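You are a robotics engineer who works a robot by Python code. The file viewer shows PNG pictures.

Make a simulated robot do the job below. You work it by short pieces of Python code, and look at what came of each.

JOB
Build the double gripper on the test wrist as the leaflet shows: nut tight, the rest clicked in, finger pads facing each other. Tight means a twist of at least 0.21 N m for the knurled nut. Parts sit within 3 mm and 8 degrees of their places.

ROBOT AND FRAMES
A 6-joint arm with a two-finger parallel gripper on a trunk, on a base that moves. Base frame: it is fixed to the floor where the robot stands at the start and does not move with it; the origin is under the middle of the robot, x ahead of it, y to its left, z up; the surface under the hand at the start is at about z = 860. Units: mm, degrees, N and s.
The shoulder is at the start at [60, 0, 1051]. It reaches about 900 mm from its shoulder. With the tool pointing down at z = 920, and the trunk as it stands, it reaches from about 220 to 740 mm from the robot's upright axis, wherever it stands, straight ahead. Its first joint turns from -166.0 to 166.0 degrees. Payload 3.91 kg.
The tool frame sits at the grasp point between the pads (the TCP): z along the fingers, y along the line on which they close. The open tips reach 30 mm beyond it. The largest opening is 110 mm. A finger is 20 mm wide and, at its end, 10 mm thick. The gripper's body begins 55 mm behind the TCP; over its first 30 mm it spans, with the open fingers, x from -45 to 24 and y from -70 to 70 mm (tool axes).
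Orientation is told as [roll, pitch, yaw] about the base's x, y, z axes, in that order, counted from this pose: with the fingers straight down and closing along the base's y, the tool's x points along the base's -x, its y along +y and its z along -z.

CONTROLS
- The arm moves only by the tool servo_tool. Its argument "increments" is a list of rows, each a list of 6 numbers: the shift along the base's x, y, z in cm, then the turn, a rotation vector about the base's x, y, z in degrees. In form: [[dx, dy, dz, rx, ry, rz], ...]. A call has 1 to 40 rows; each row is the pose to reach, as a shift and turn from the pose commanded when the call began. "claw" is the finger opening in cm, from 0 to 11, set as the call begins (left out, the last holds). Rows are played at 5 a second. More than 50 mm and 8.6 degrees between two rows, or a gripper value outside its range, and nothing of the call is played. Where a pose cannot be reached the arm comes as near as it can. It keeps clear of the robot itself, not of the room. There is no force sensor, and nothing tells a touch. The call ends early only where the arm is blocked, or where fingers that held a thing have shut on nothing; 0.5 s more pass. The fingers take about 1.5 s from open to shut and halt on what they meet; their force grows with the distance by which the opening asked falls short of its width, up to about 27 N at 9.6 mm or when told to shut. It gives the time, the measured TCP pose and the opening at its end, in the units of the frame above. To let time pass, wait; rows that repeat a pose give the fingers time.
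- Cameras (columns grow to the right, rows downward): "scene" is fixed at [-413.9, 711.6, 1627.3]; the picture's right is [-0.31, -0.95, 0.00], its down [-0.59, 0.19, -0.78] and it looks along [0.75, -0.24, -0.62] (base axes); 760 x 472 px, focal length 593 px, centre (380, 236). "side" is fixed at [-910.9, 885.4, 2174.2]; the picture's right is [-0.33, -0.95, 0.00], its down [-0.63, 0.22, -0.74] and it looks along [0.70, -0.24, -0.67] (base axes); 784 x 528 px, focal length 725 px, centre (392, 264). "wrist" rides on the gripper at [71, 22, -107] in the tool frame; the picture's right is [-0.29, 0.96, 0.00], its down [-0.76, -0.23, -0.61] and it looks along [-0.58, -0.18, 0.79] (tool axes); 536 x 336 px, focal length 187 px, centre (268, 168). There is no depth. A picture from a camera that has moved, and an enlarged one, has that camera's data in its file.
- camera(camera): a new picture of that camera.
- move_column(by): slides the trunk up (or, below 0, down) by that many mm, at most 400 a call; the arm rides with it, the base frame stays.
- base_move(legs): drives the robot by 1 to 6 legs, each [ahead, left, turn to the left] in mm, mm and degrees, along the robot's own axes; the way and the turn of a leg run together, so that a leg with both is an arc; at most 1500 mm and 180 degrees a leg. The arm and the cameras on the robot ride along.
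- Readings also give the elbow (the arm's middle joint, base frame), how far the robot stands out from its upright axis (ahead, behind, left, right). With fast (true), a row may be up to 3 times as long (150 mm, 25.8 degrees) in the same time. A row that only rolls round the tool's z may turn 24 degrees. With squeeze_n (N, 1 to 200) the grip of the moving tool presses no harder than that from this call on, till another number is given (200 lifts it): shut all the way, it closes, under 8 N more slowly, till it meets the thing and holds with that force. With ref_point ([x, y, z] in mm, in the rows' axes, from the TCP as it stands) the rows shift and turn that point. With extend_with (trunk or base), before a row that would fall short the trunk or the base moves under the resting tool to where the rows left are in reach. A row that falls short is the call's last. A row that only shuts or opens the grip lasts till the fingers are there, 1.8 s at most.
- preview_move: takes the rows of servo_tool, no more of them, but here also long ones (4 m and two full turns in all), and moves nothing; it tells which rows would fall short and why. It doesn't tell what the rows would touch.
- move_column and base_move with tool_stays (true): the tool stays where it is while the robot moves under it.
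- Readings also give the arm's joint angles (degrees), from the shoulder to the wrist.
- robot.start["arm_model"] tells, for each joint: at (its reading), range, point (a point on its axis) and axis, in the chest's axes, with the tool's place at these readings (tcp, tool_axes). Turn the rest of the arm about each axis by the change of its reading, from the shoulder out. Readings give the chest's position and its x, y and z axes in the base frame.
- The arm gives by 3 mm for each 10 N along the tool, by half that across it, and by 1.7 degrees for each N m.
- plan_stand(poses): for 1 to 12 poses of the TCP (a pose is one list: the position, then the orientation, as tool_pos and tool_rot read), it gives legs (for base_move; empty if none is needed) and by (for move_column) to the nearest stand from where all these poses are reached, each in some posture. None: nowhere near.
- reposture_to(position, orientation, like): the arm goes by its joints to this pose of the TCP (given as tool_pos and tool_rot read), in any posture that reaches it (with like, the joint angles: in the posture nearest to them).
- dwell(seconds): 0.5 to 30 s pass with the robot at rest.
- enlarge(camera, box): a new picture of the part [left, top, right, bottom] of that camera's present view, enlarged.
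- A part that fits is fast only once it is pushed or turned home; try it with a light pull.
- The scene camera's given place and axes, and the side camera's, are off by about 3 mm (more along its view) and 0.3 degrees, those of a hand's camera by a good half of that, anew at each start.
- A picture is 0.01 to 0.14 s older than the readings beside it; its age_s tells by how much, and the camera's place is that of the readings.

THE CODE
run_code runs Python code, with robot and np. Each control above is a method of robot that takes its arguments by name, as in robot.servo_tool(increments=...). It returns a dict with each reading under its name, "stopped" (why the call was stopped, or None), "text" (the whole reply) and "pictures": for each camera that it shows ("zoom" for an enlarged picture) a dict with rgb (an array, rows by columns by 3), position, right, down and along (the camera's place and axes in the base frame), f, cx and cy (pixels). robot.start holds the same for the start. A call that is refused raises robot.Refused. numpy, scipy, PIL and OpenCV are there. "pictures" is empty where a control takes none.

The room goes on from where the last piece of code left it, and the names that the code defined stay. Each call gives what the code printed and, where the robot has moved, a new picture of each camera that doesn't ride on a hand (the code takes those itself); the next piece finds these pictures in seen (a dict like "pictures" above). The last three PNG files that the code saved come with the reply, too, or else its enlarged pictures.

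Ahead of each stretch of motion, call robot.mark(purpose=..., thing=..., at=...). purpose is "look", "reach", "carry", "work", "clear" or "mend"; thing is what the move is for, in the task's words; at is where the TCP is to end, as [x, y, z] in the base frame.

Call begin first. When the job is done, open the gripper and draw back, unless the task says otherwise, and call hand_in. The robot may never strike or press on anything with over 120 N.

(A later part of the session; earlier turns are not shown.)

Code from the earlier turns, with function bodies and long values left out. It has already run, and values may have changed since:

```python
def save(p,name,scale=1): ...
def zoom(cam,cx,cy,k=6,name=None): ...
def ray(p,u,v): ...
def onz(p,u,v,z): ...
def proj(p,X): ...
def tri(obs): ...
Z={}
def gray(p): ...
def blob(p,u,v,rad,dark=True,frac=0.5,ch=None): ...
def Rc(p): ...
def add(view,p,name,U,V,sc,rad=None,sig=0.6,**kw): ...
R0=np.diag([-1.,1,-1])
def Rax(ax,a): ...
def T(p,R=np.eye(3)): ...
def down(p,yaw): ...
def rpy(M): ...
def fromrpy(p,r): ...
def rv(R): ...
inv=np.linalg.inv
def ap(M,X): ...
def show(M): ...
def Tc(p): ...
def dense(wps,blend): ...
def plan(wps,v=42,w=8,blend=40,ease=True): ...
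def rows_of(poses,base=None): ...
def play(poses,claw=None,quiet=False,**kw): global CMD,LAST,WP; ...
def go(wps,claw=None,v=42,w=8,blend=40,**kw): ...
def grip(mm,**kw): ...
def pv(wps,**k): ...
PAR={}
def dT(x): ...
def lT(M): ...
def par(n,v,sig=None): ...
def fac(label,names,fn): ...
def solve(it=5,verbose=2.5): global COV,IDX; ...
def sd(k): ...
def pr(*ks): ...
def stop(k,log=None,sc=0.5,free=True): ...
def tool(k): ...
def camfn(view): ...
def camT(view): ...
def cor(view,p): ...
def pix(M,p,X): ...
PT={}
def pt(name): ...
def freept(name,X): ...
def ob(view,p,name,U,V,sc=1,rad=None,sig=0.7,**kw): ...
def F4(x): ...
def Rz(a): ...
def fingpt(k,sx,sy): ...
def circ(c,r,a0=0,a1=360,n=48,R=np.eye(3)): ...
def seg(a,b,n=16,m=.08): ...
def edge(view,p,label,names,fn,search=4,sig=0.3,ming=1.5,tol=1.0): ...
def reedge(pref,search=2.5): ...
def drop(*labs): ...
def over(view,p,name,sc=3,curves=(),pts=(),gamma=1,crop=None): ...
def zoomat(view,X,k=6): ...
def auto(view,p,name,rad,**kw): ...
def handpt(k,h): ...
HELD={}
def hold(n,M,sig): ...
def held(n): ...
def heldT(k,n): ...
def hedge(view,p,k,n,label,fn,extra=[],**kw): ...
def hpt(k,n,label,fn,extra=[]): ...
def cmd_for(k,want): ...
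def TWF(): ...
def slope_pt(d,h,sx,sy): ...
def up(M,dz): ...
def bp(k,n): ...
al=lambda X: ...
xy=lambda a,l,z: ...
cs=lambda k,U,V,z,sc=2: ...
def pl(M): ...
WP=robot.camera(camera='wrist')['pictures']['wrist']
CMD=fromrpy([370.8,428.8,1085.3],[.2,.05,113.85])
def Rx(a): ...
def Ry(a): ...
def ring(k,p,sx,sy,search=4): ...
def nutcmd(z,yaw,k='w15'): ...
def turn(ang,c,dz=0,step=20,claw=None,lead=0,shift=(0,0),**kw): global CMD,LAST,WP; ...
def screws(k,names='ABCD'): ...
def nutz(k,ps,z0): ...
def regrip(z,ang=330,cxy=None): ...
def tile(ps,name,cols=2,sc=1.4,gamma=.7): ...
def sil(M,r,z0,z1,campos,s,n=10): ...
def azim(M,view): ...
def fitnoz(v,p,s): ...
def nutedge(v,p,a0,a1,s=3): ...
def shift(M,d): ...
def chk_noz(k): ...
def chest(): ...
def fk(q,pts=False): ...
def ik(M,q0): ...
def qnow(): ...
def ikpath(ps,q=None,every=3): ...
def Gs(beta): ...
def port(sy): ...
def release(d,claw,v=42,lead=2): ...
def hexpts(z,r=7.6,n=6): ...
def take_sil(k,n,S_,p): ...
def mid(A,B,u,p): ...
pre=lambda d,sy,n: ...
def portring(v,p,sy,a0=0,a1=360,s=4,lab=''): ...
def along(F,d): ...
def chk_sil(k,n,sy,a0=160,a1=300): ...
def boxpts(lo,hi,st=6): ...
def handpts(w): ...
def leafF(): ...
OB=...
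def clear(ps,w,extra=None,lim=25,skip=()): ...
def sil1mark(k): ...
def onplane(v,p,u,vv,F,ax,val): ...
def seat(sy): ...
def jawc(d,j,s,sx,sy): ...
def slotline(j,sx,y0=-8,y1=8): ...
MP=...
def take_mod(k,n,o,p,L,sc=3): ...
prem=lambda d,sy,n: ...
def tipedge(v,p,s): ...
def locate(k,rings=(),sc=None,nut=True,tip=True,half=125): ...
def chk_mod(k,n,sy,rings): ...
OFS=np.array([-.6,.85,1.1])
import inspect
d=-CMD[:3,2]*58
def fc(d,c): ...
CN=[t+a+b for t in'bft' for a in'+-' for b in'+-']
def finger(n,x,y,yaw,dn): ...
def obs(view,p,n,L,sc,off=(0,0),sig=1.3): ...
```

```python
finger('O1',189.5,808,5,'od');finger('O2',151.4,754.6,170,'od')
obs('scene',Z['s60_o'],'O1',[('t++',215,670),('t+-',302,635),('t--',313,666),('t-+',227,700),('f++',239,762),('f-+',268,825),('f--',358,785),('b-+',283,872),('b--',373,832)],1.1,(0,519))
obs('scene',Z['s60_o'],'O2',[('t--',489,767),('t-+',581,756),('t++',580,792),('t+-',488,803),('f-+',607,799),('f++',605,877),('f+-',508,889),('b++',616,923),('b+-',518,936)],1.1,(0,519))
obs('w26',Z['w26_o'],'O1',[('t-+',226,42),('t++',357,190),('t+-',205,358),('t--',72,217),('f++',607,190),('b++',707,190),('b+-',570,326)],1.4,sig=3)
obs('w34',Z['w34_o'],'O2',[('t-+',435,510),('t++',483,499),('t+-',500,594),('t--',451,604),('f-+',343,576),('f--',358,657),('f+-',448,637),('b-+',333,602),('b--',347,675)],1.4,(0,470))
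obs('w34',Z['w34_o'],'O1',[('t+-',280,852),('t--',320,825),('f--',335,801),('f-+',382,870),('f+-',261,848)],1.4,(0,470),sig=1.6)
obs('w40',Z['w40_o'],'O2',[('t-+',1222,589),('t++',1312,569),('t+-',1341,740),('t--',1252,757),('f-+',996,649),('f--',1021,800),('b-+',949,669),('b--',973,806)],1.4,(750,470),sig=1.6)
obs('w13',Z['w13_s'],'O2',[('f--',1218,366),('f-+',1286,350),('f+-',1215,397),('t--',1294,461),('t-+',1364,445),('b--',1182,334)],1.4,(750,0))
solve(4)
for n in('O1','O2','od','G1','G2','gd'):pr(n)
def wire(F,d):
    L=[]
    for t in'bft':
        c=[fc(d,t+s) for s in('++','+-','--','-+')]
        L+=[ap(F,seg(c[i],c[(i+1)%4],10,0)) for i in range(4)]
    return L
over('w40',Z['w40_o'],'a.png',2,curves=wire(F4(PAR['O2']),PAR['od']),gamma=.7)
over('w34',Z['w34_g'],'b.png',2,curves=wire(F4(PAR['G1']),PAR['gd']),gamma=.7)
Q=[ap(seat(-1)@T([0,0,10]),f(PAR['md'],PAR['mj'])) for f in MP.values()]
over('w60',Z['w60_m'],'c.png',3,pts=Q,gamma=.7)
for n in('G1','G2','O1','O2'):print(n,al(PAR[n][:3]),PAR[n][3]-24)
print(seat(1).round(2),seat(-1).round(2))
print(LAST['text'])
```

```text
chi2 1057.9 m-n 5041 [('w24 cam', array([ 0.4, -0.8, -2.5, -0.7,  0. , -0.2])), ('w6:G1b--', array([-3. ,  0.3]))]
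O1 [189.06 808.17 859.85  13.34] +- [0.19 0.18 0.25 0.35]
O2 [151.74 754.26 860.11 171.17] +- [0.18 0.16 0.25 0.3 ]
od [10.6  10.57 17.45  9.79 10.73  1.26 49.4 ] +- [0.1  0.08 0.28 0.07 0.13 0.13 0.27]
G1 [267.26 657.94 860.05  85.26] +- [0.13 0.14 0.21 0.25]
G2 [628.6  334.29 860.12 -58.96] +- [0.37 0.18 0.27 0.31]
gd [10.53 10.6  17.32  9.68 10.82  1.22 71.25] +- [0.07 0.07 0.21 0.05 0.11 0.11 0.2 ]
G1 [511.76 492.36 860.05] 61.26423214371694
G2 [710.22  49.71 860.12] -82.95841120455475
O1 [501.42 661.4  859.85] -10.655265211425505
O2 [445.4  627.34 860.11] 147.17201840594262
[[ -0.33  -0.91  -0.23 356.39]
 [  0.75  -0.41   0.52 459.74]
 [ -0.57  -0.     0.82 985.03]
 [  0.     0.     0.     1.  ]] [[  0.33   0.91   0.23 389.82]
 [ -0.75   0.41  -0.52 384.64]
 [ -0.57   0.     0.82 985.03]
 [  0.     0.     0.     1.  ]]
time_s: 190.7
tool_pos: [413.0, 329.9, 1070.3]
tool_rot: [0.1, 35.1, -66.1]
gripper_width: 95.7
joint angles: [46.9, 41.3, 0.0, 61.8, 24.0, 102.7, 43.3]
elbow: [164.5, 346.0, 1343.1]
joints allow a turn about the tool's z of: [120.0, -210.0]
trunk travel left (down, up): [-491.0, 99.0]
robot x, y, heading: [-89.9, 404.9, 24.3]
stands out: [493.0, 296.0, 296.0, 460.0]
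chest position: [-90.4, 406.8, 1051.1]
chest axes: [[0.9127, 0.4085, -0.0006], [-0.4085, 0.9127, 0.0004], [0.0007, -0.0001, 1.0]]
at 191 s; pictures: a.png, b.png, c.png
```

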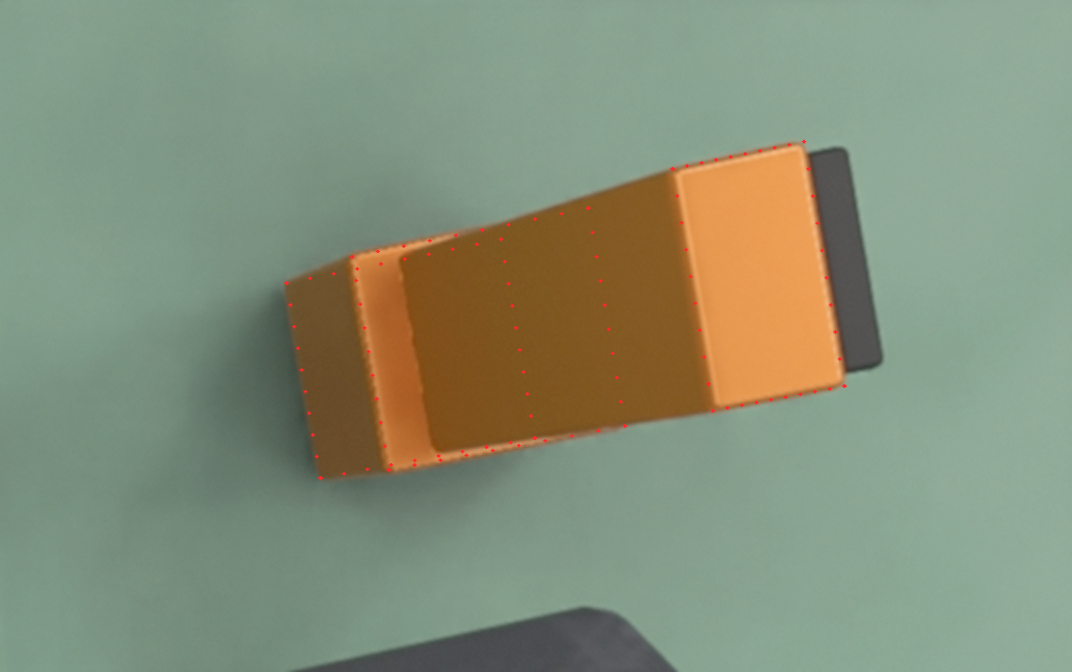

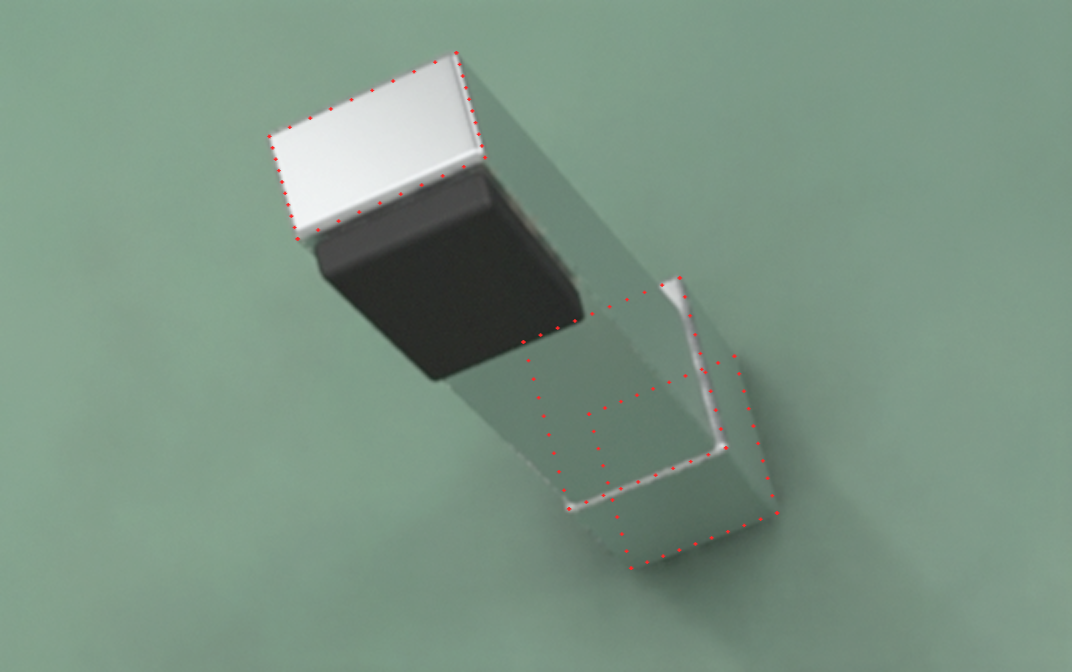

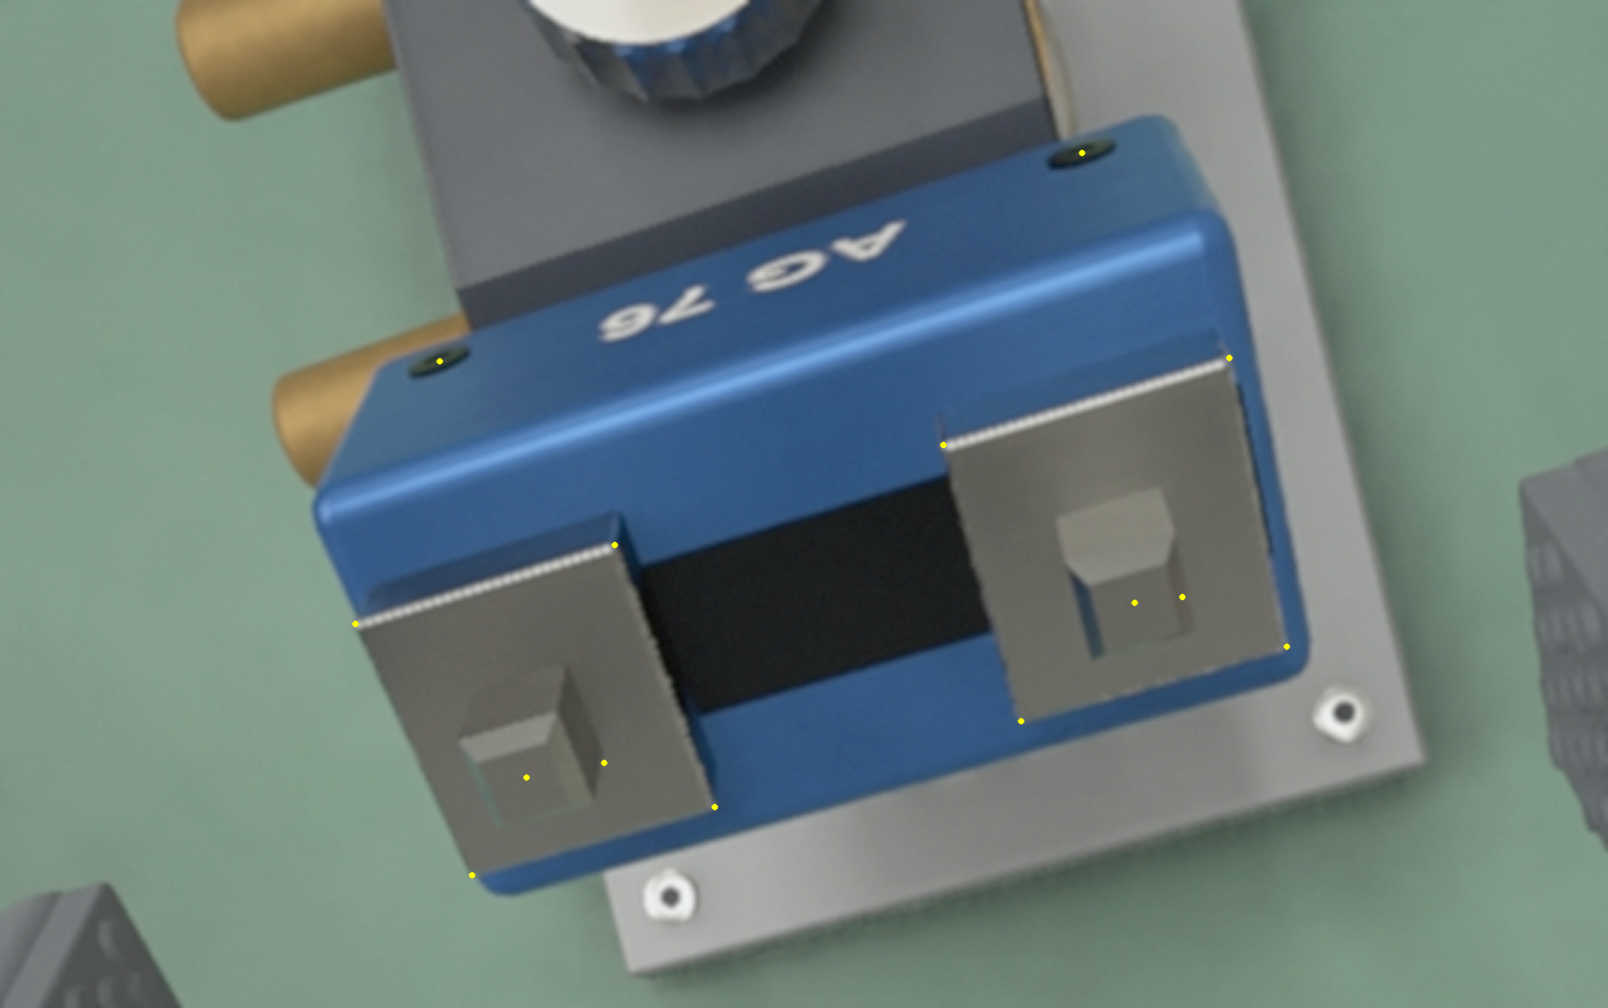

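```python
screws('w60','ABCD') if 0 else None
for n in('m','j','t1','t2'): OB['blue'+n]=(seat(-1),)+tuple(OB['red'+n][1:])
for n,d in(('G1','gd'),('G2','gd'),('O1','od'),('O2','od')): OB[n.lower()]=(F4(PAR[n]),[-10.6,-10.6,0],[13.5,10.6,PAR[d][6]])
def GR(s,z=49,x=2.): return T([x,0,z],Rz(180 if s>0 else 0)@R0)   # tool in finger frame; s>0: pad toward the hand camera
def tenon(sy,far):
    s=(-1 if far else 1)*sy     # seat y sign
    return seat(sy)@T([0,s*24.05,43.55],Rz(-90*s))
for n in('G2','G1','O1','O2'):
    for s in(1,-1):
        M=F4(PAR[n])@GR(s);a=al(M[:3,3]);j1=-np.degrees(np.arctan2(a[1]-407,a[0]-143));yr=(PAR[n][3]-24+(180 if s>0 else 0))
        j6=(-j1-yr+180)%360-180
        q,er=ik(M,np.array([j1,55,55,0,70,j6]));print(n,s,q.round(),round(er,1))
        P=ap(M,handpts(40));print('   ',{k:round(float(np.linalg.norm(np.maximum(np.maximum(np.array(lo)-ap(inv(F),P),ap(inv(F),P)-np.array(hi)),0),axis=1).min()),1) for k,(F,lo,hi) in OB.items() if k in('leaflet','g1','g2','o1','o2')})
for sy in(1,-1):
    for far in(0,1):
        for s in(1,-1):
            M=tenon(sy,far)@GR(s);print(sy,far,s,al(M[:3,3]).round(),'tool x along a',round(M[:2,0]@[np.cos(.419),np.sin(.419)],2),[ik(M,np.array([20,30,80,0,70,j]))[0].round() for j in(-90,90)])
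F=OB['leaflet'][0]
save(WP,'a.png',2)
over('w60',WP,'a.png',2,curves=[ap(F,seg([0,0,0],[0,417.7,0],60,0)),ap(F,seg([0,0,0],[0,0,302],60,0)),ap(F,seg([0,417.7,0],[0,417.7,302],60,0))])
p=zoom('side',440,170,6);over('side',p,'b.png',1.6,curves=[ap(tool('w60'),handpts(96))])
```

```text
G2 1 [  33.   74.   22.   -0.   84. -129.] 0.0
    {'leaflet': 30.8, 'g1': 424.8, 'g2': 9.4, 'o1': 587.2, 'o2': 576.7}
G2 -1 [33. 74. 22. -0. 84. 51.] 0.0
    {'leaflet': 18.0, 'g1': 384.2, 'g2': 9.4, 'o1': 542.5, 'o2': 536.3}
G1 1 [-13.  32. 104.  -0.  44. 132.] 0.0
    {'leaflet': 88.9, 'g1': 9.4, 'g2': 415.9, 'o1': 123.2, 'o2': 93.1}
G1 -1 [-13.  32. 104.  -0.  44. -48.] 0.0
    {'leaflet': 88.9, 'g1': 9.4, 'g2': 415.9, 'o1': 122.3, 'o2': 93.1}
O1 1 [ -35.   39.   92.   -0.   50. -134.] 0.0
    {'leaflet': 125.6, 'g1': 98.1, 'g2': 551.1, 'o1': 9.4, 'o2': 27.2}
O1 -1 [-35.  39.  92.  -0.  50.  46.] 0.0
    {'leaflet': 169.3, 'g1': 98.1, 'g2': 573.2, 'o1': 9.4, 'o2': 27.2}
O2 1 [-36.  31. 105.  -0.  44.  69.] 0.0
    {'leaflet': 201.1, 'g1': 95.7, 'g2': 569.3, 'o1': 18.2, 'o2': 9.4}
O2 -1 [ -36.   31.  105.   -0.   44. -111.] 0.0
    {'leaflet': 166.6, 'g1': 74.4, 'g2': 518.8, 'o1': 18.2, 'o2': 9.4}
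1 0 1 [ 491.  328. 1061.] tool x along a 1.0 [array([  -6.,   15.,  102.,  -37.,   71., -159.]), array([ -6.,  15., 102., -37.,  71., 201.])]
1 0 -1 [ 491.  328. 1061.] tool x along a -1.0 [array([ -6.,  15., 102., -37.,  71.,  21.]), array([ -6.,  15., 102., -37.,  71.,  21.])]
1 1 1 [ 535.  328. 1061.] tool x along a -1.0 [array([ -5.,  21.,  94., -37.,  72.,  20.]), array([ -5.,  21.,  94., -37.,  72.,  20.])]
1 1 -1 [ 535.  328. 1061.] tool x along a 1.0 [array([  -5.,   21.,   94.,  -37.,   72., -160.]), array([ -5.,  21.,  94., -37.,  72., 200.])]
-1 0 1 [ 491.  140. 1061.] tool x along a 1.0 [array([  48.,   39.,   68.,   23.,  100., -229.]), array([ 48.,  39.,  68.,  23., 100., 131.])]
-1 0 -1 [ 491.  140. 1061.] tool x along a -1.0 [array([ 48.,  39.,  68.,  23., 100., -49.]), array([ 48.,  39.,  68.,  23., 100., -49.])]
-1 1 1 [ 535.  140. 1061.] tool x along a -1.0 [array([ 45.,  44.,  60.,  25., 102., -45.]), array([ 45.,  44.,  60.,  25., 102., -45.])]
-1 1 -1 [ 535.  140. 1061.] tool x along a 1.0 [array([  45.,   44.,   60.,   25.,  102., -225.]), array([ 45.,  44.,  60.,  25., 102., 135.])]
at 191 s; pictures: a.png, b.png
```

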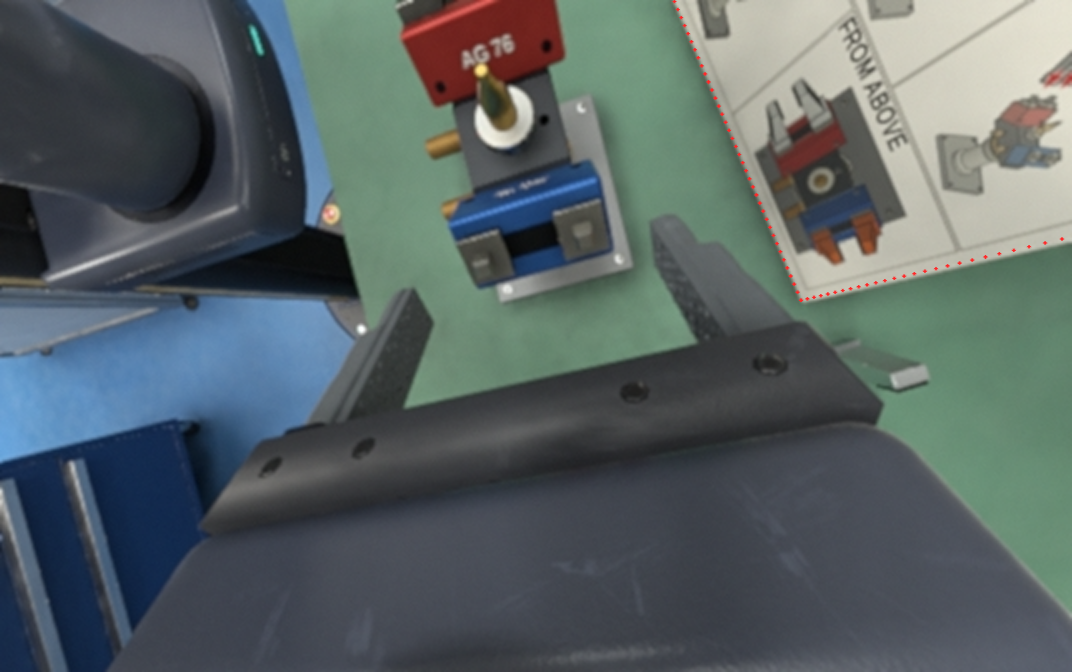

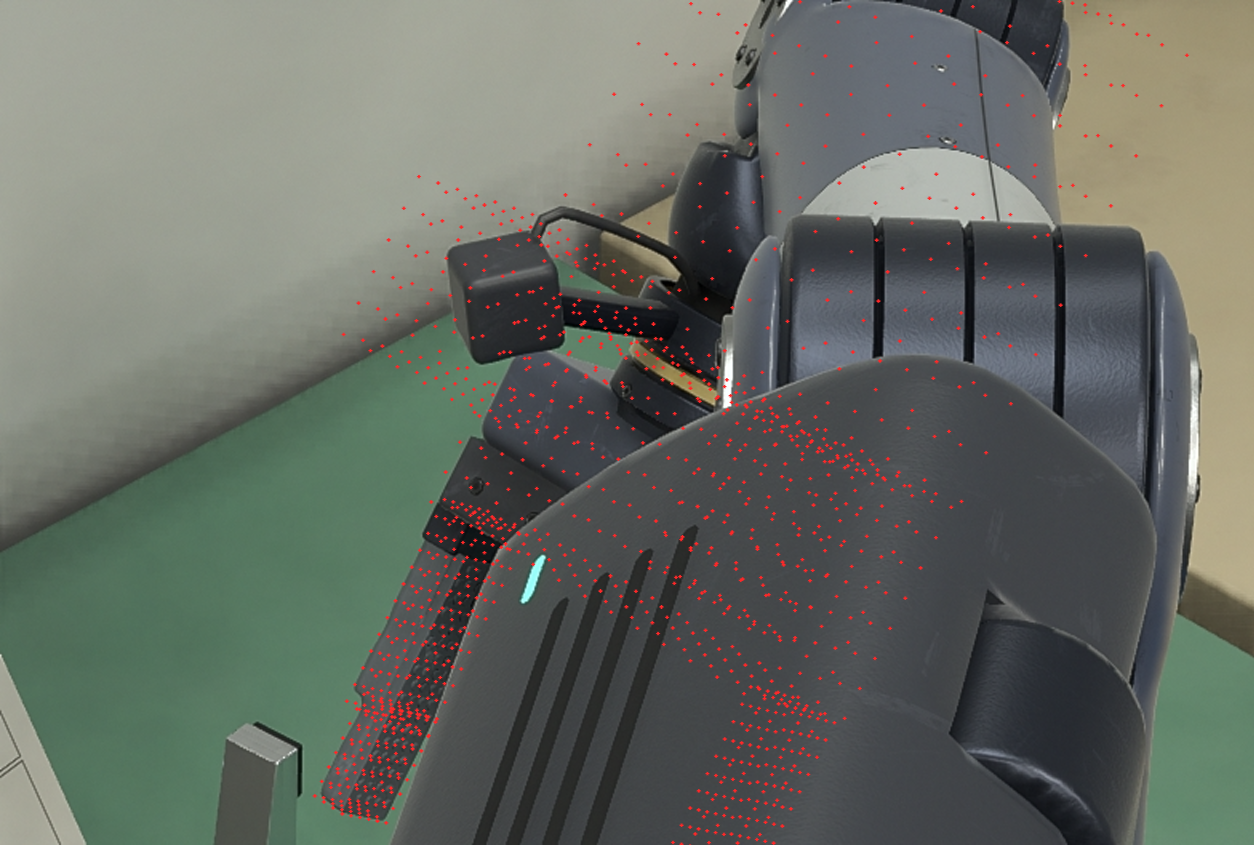

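```python
G=shift(F4(PAR['G2'])@GR(-1),-OFS)
Fg=F4(PAR['G2'])
P1=shift(G,Fg[:3,:3]@[-30,0,52])
c=al(CMD[:3,3]);p1=al(P1[:3,3]);print(c,p1)
W1=mid(CMD,G,.55,xy(630,112,1040))
wps=[W1,P1,G]
ps=plan(wps,v=[42,40,22],blend=30)
clear(ps[:6],80);clear(ps,44);ikpath(ps,every=2);pv(wps,v=[42,40,22],blend=30)
```

```text
[ 512.69  132.02 1068.91] [706.99  76.48 960.02]
clearance {'leaflet': (17.3, 5), 'bluej': (22.9, 2), 'bluet1': (15.7, 2), 'bluet2': (16.0, 1)} rows 6
clearance {'table': (19.1, 10), 'leaflet': (14.2, 6), 'g2': (8.7, 7), 'bluej': (22.7, 2), 'bluet1': (14.6, 1), 'bluet2': (18.0, 0)} rows 11
0 [ 527.  129. 1065.] [ 46.  43.  60.  23. 101.  44.] 0.0 wrist [ 527.   19. 1238.]
2 [ 594.  118. 1049.] [39. 48. 49. 16. 96. 48.] 0.0 wrist [ 595.   43. 1239.]
4 [ 656.  100. 1013.] [34. 57. 39.  8. 91. 51.] 0.0 wrist [ 657.   63. 1215.]
6 [701.  76. 961.] [31. 66. 30.  0. 85. 52.] 0.0 wrist [ 701.   75. 1166.]
8 [709.  57. 926.] [32. 71. 25. -0. 84. 51.] 0.0 wrist [ 709.   57. 1131.]
10 [711.  47. 908.] [33. 74. 22. -0. 84. 51.] 0.0 wrist [ 711.   47. 1113.]
max joint step 6.1
11 every row is in reach
at 191 s; pictures: scene, side
```

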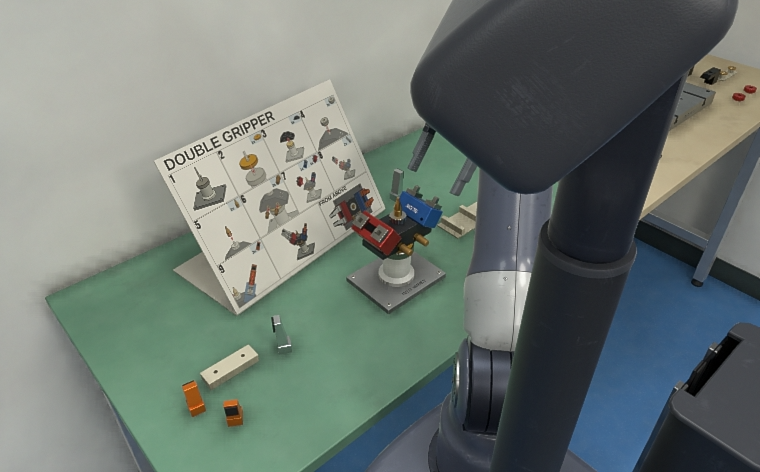

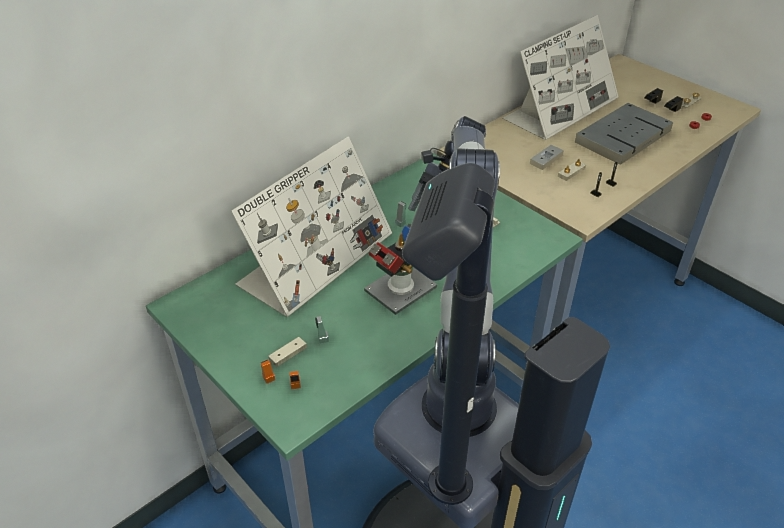

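```python
P1=shift(G,Fg[:3,:3]@[-19,0,58])
W1=mid(CMD,G,.55,xy(630,100,1042))
wps=[W1,P1,G]
ps=plan(wps,v=[42,40,20],blend=25)
c=clear(ps,44);ikpath(ps,every=2)
r=robot.preview_move(increments=rows_of(ps))['text'];print(r)
if 'every row' in r and c>7:
    robot.mark(purpose='reach',thing='grey finger',at=list(G[:3,3]))
    play(ps,claw=44)
    stop('w61',sc=1.5);solve(2,9)
    Z['w61']=zoom('wrist',268,155,3.6)
    over('w61',Z['w61'],'a.png',3,curves=wire(Fg,PAR['gd']),gamma=.7)
    save(WP,'b.png',2)
    print(lT(inv(Fg@GR(-1))@tool('w61')))
```

```text
clearance {'table': (19.1, 10), 'leaflet': (18.0, 10), 'g2': (8.4, 6), 'bluet1': (18.7, 1), 'bluet2': (19.1, 0)} rows 11
0 [ 528.  128. 1065.] [ 46.  43.  59.  23. 101.  44.] 0.0 wrist [ 527.   18. 1238.]
2 [ 596.  109. 1050.] [40. 50. 47. 16. 97. 48.] 0.0 wrist [ 597.   35. 1241.]
4 [ 659.   87. 1014.] [35. 58. 35.  8. 92. 50.] 0.0 wrist [ 660.   52. 1216.]
6 [705.  65. 962.] [32. 68. 26. -0. 86. 52.] 0.0 wrist [ 705.   65. 1167.]
8 [710.  53. 926.] [32. 72. 23. -0. 85. 51.] 0.0 wrist [ 710.   53. 1131.]
10 [711.  47. 908.] [33. 74. 22. -0. 84. 51.] 0.0 wrist [ 711.   47. 1113.]
max joint step 7.1
every row is in reach
t 193.4 cmd [630.23 331.72 908.02] [  0.     0.   -58.96] | cam [631.08 333.94 908.29] [ -0.18   0.31 -58.98] | read [630.4, 332.8, 909.8] [-0.2, 0.2, -58.9] w 44.2 J [32.5, 74.3, 0.0, 21.4, 0.1, 84.5, 50.7]
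chi2 1064.5 m-n 5053 []
[-0.12  1.29 -0.14  0.24  0.22  0.  ]
at 193 s; pictures: scene, side, a.png, b.png
```

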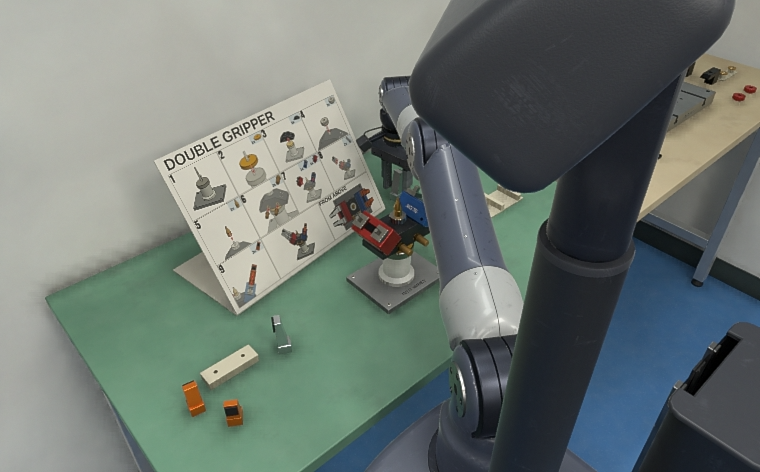

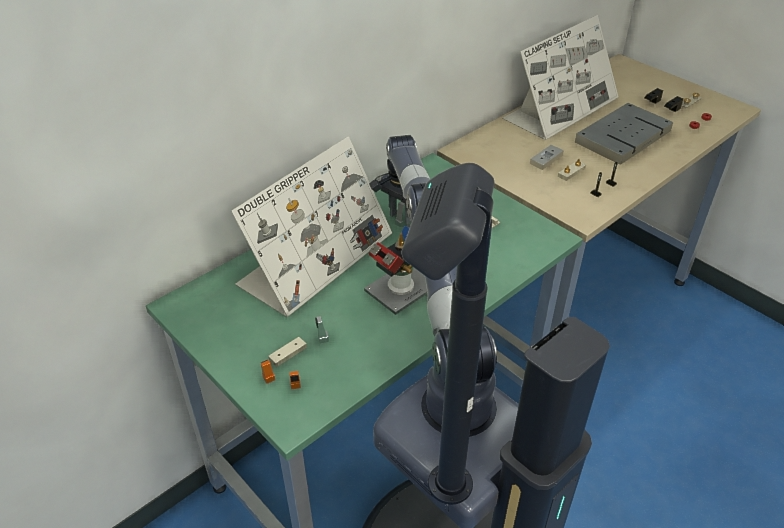

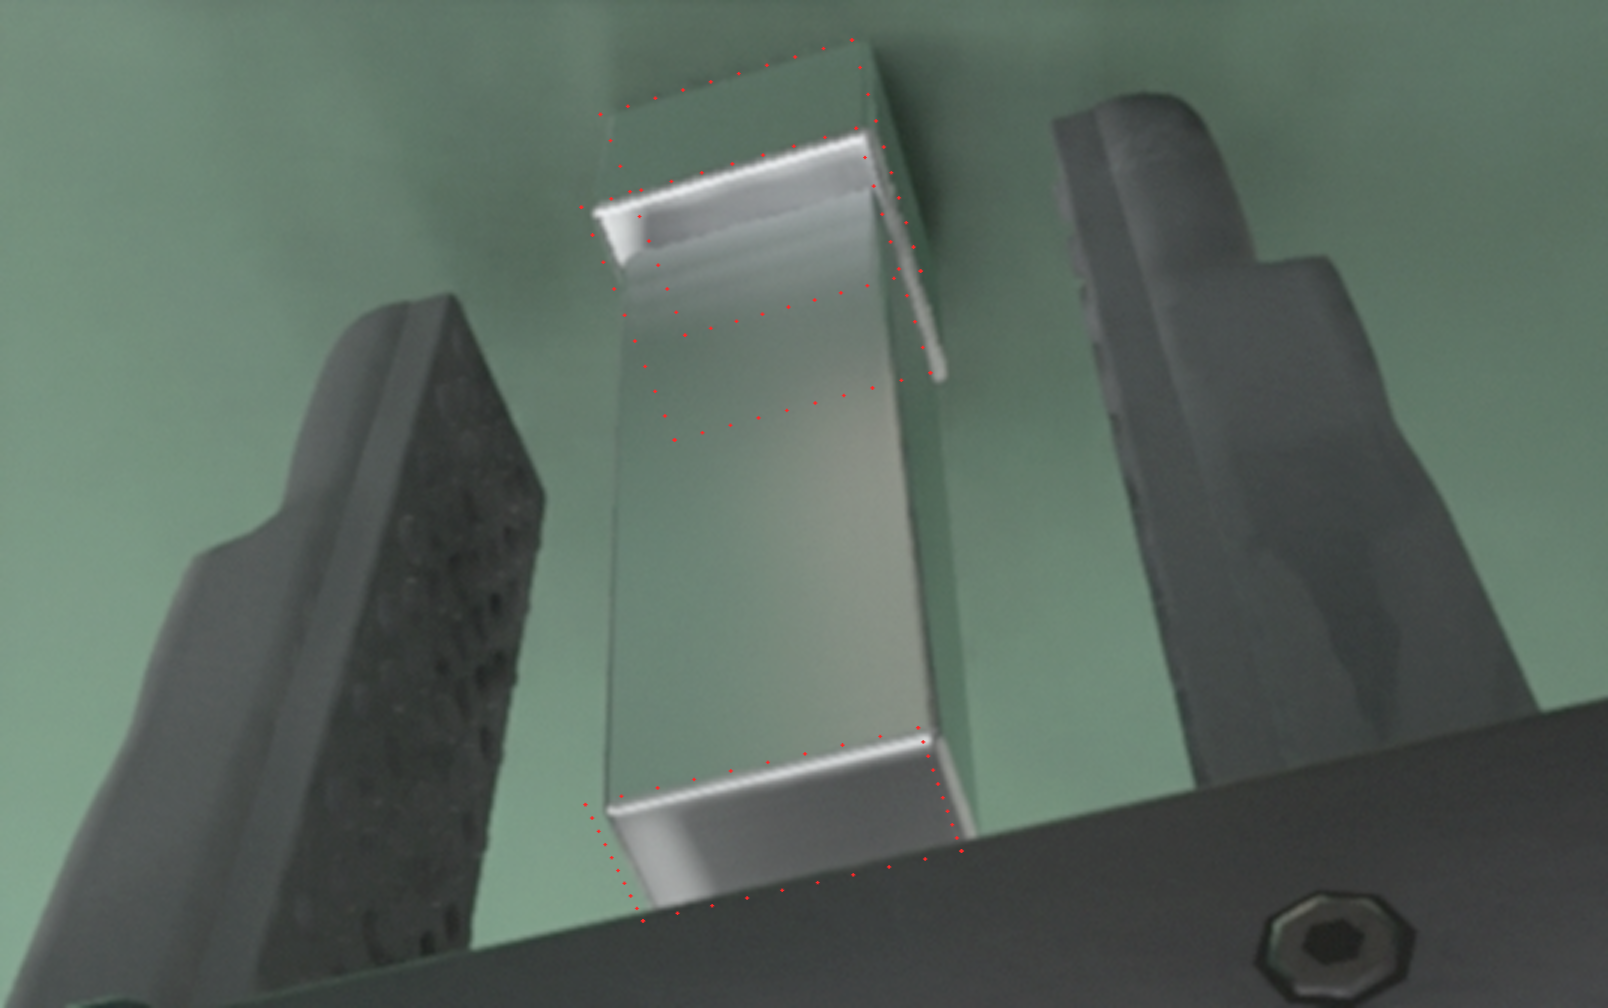

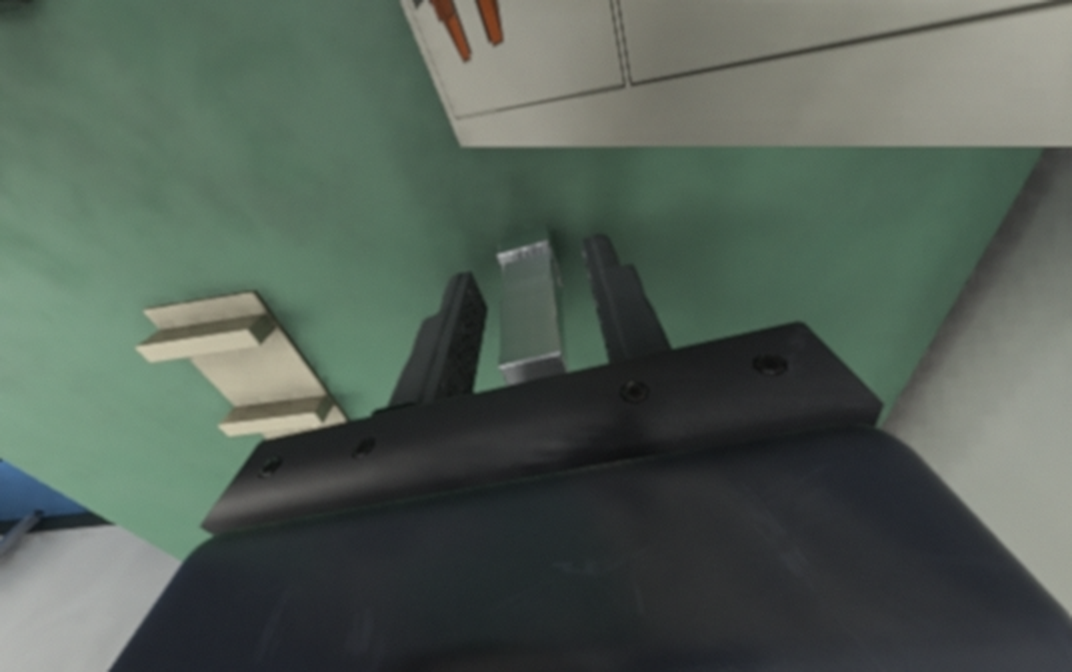

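```python
obs('w61',Z['w61'],'G2',[('t--',604,808),('t-+',938,731),('f--',592,210),('f-+',867,128),('f++',946,379),('b--',609,116),('b-+',868,42)],3,sig=1)
solve(2)
e=lT(inv(F4(PAR['G2'])@GR(-1))@tool('w61'));print(e);pr('gd')
if abs(e[1])<.9 and e[2]<1:
    grip(0);stop('w62',sc=1.5);solve(2,9)
    Z['w62']=zoom('wrist',268,155,3.6)
    over('w62',Z['w62'],'a.png',3,curves=wire(F4(PAR['G2']),PAR['gd']),gamma=.7)
```

```text
chi2 1074.2 m-n 5067 [('w24 cam', array([ 0.4, -0.8, -2.5, -0.6, -0. , -0.2])), ('w6:G1b--', array([-3.1,  0.2]))]
[ 0.34  0.42 -0.03  0.23  0.23  0.09]
gd [10.59 10.63 17.29  9.69 10.83  1.24 71.2 ] +- [0.07 0.06 0.2  0.05 0.11 0.1  0.19]
t 194.2 cmd [630.23 331.72 908.02] [  0.     0.   -58.96] | cam [630.75 334.27 908.5 ] [ -0.04  -0.07 -59.  ] | read [629.2, 333.4, 907.4] [-0.2, 0.0, -59.0] w 19.5 J [32.4, 73.9, 0.0, 22.3, -0.1, 83.8, 50.7]
chi2 1083.0 m-n 5079 []
at 194 s; pictures: scene, side, a.png
```

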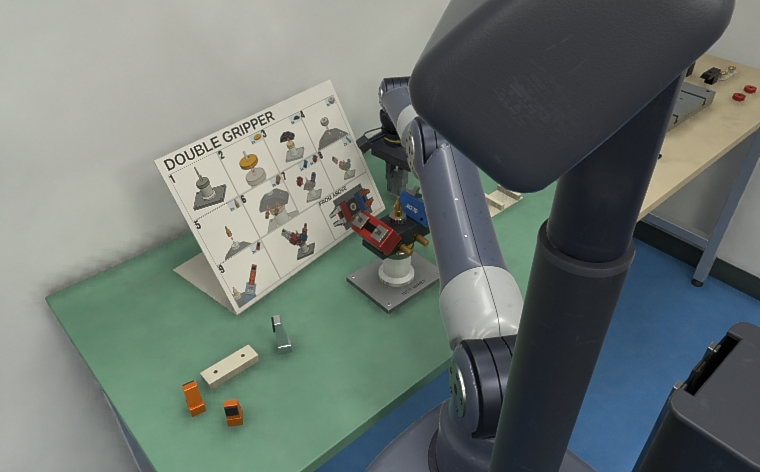

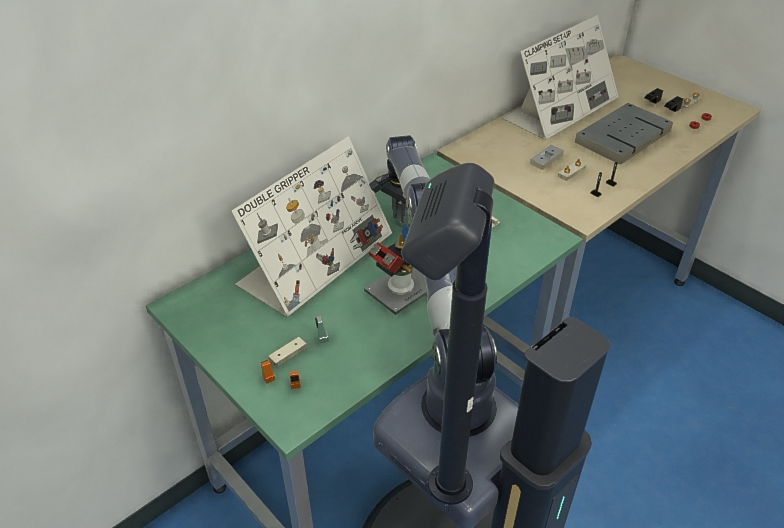

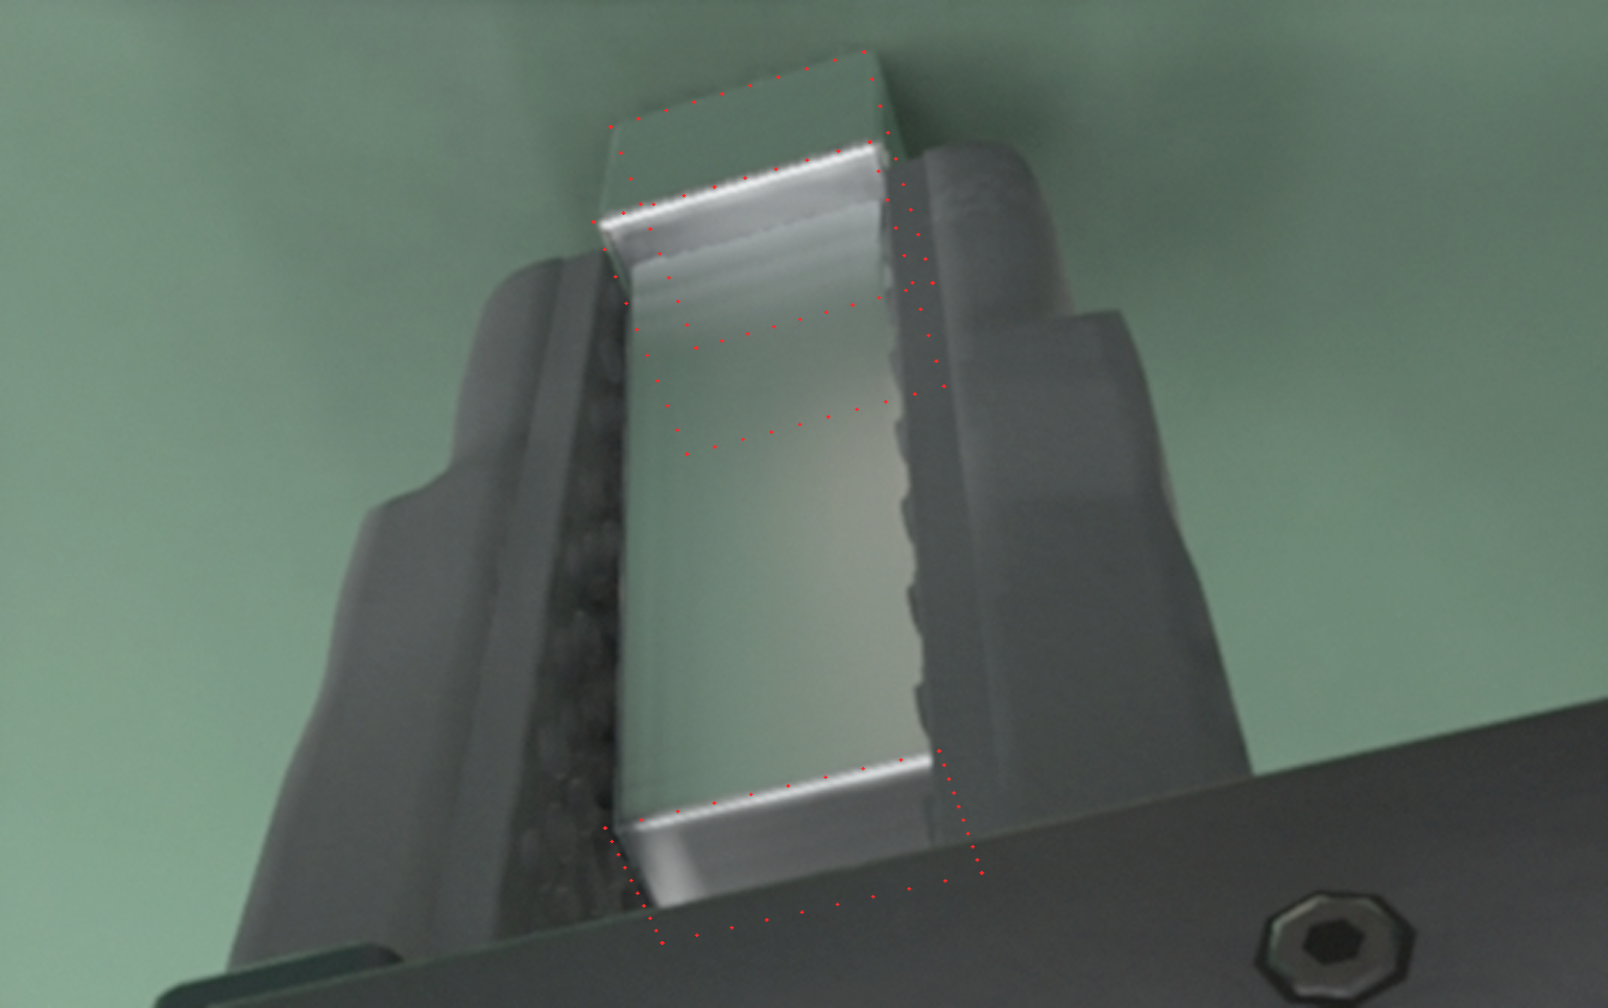

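```python
def take_f(k,n,o,dn,p,L,sc=3):
    hold(n,inv(tool(k))@F4(PAR[o]),[3,3,3,1,1,1])
    nm,f=heldT(k,n);fac(n+' z',nm+[o],lambda x,h,d,f=f:lT(inv(F4(d))@f(x,h))/[.4,1.5,.25,.5,.2,1])
    fac(n+' centred',[n],lambda h:ap(HELD[n]@dT(h),[[10,0,20],[-6,0,20],[5,0,48]])[:,1]/.1)
    for c,U,V in L: ob(k,p,hpt(k,n,c,lambda d,c=c:fc(d,c),[dn]),U,V,sc,sig=1)
    solve(3);print('tool in finger',show(inv(held(n))))
take_f('w62','Hg2','G2','gd',Z['w62'],[('f--',598,222),('f-+',878,142),('t--',615,830),('b--',615,127),('b-+',875,50)])
def FP(dn): return boxpts([-10.6,-10.6,0],[13.5,10.6,PAR[dn][6]],5)
pref=lambda d,sy,far,n:shift(tenon(sy,far)@T([0,0,d])@inv(held(n)),-OFS)
OB.pop('g2',None)
A=pref(50,1,0,'Hg2');B=pref(17,1,0,'Hg2')
print(al(A[:3,3]),al(B[:3,3]),show(B))
W1=shift(CMD,xy(-8,5,30)-xy(0,0,0))
W2=mid(CMD,A,.12,xy(645,105,1040))
W3=mid(CMD,A,.6,xy(580,260,1135))
W4=mid(CMD,A,.92,xy(515,350,1128))
wps=[W1,W2,W3,W4,A,B];vv=[25,42,42,42,30,20]
ps=plan(wps,v=vv,blend=50)
clear(ps,20,ap(held('Hg2'),FP('gd')),lim=40);ikpath(ps,every=2);print(robot.preview_move(increments=rows_of(ps))['text'])
```

```text
chi2 1087.0 m-n 5098 [('w24 cam', array([ 0.5, -0.8, -2.5, -0.7,  0. , -0.2])), ('w6:G1b--', array([-3.1,  0.2]))]
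tool in finger [ 0.91  0.02 48.05] [-0.1  -0.08  0.04]
[ 489.64  355.25 1099.92] [ 489.64  336.32 1072.89] [ 310.52  506.4  1072.89] [-35.1   -0.04  24.07]
clearance {'table': (4.0, 0), 'leaflet': (20.2, 0), 'redm': (24.5, 18), 'redj': (16.9, 18), 'redt1': (6.5, 18), 'redt2': (30.7, 18)} rows 19
0 [708.  48. 917.] [33. 73. 23. -0. 84. 51.] 0.0 wrist [ 708.   48. 1122.]
2 [689.  64. 961.] [32. 64. 32. -1. 83. 49.] 0.0 wrist [ 691.   67. 1166.]
4 [ 654.   99. 1023.] [30. 52. 45. -4. 83. 45.] 0.0 wrist [ 662.  110. 1228.]
6 [ 627.  147. 1066.] [ 25.  42.  55. -10.  84.  39.] 0.0 wrist [ 645.  176. 1268.]
8 [ 604.  202. 1100.] [ 18.  34.  63. -16.  85.  33.] 0.0 wrist [ 627.  253. 1297.]
10 [ 578.  257. 1127.] [ 10.  26.  71. -22.  86.  28.] 0.0 wrist [ 601.  331. 1317.]
12 [ 547.  306. 1131.] [  1.  20.  81. -28.  85.  23.] 0.0 wrist [ 564.  399. 1313.]
14 [ 516.  343. 1124.] [ -7.  15.  90. -33.  83.  20.] 0.0 wrist [ 522.  454. 1296.]
16 [ 490.  347. 1088.] [ -9.  13. 100. -36.  77.  21.] 0.0 wrist [ 489.  465. 1256.]
18 [ 490.  336. 1073.] [ -7.  14. 101. -36.  74.  21.] 0.0 wrist [ 489.  454. 1241.]
max joint step 6.8
every row is in reach
at 194 s; pictures: scene, side
```

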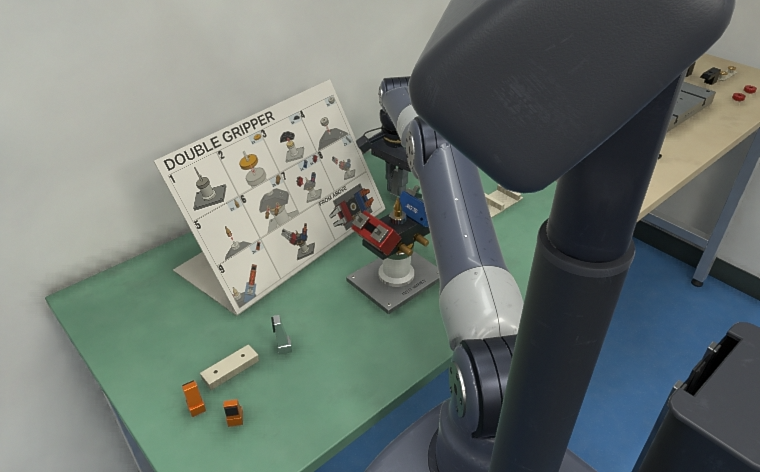

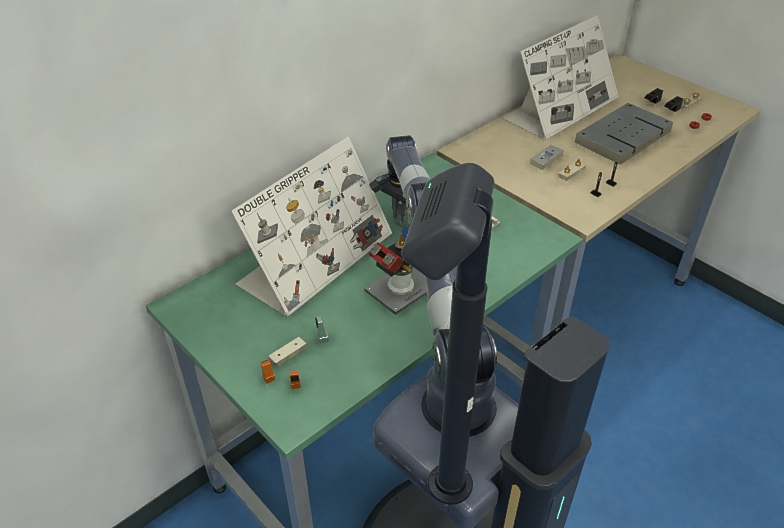

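```python
robot.mark(purpose='carry',thing='grey finger',at=list(pref(0,1,0,'Hg2')[:3,3]))
play(ps)
stop('w63',sc=4);solve(2,9)
def modpts(sy): return {a:ap(seat(sy)@T([0,0,10.1]),f(PAR['md'],PAR['mj'])) for a,f in MP.items()}
Z['w63']=zoom('wrist',268,140,3)
over('w63',Z['w63'],'b.png',3,curves=wire(tool('w63')@held('Hg2'),PAR['gd']),pts=[v for a,v in modpts(1).items() if a[0] in'jt'],gamma=.7)
save(WP,'a.png',2)
print(lT(inv(tenon(1,0))@tool('w63')@held('Hg2')))
Z['s63']=zoom('scene',380,225,6);save(Z['s63'],'c.png',2)
```

```text
t 199.2 cmd [ 310.52  506.4  1072.89] [-35.1   -0.04  24.07] | cam [ 309.76  510.03 1073.27] [-35.04   0.27  24.05] | read [311.7, 509.6, 1073.7] [-35.0, 0.2, 24.0] w 19.5 J [-7.7, 14.2, 0.0, 100.7, -36.2, 74.2, 20.7]
chi2 1093.0 m-n 5110 []
[ 1.76  1.94 17.9   0.03  0.23  0.1 ]
at 199 s; pictures: scene, side, b.png, a.png, c.png
```

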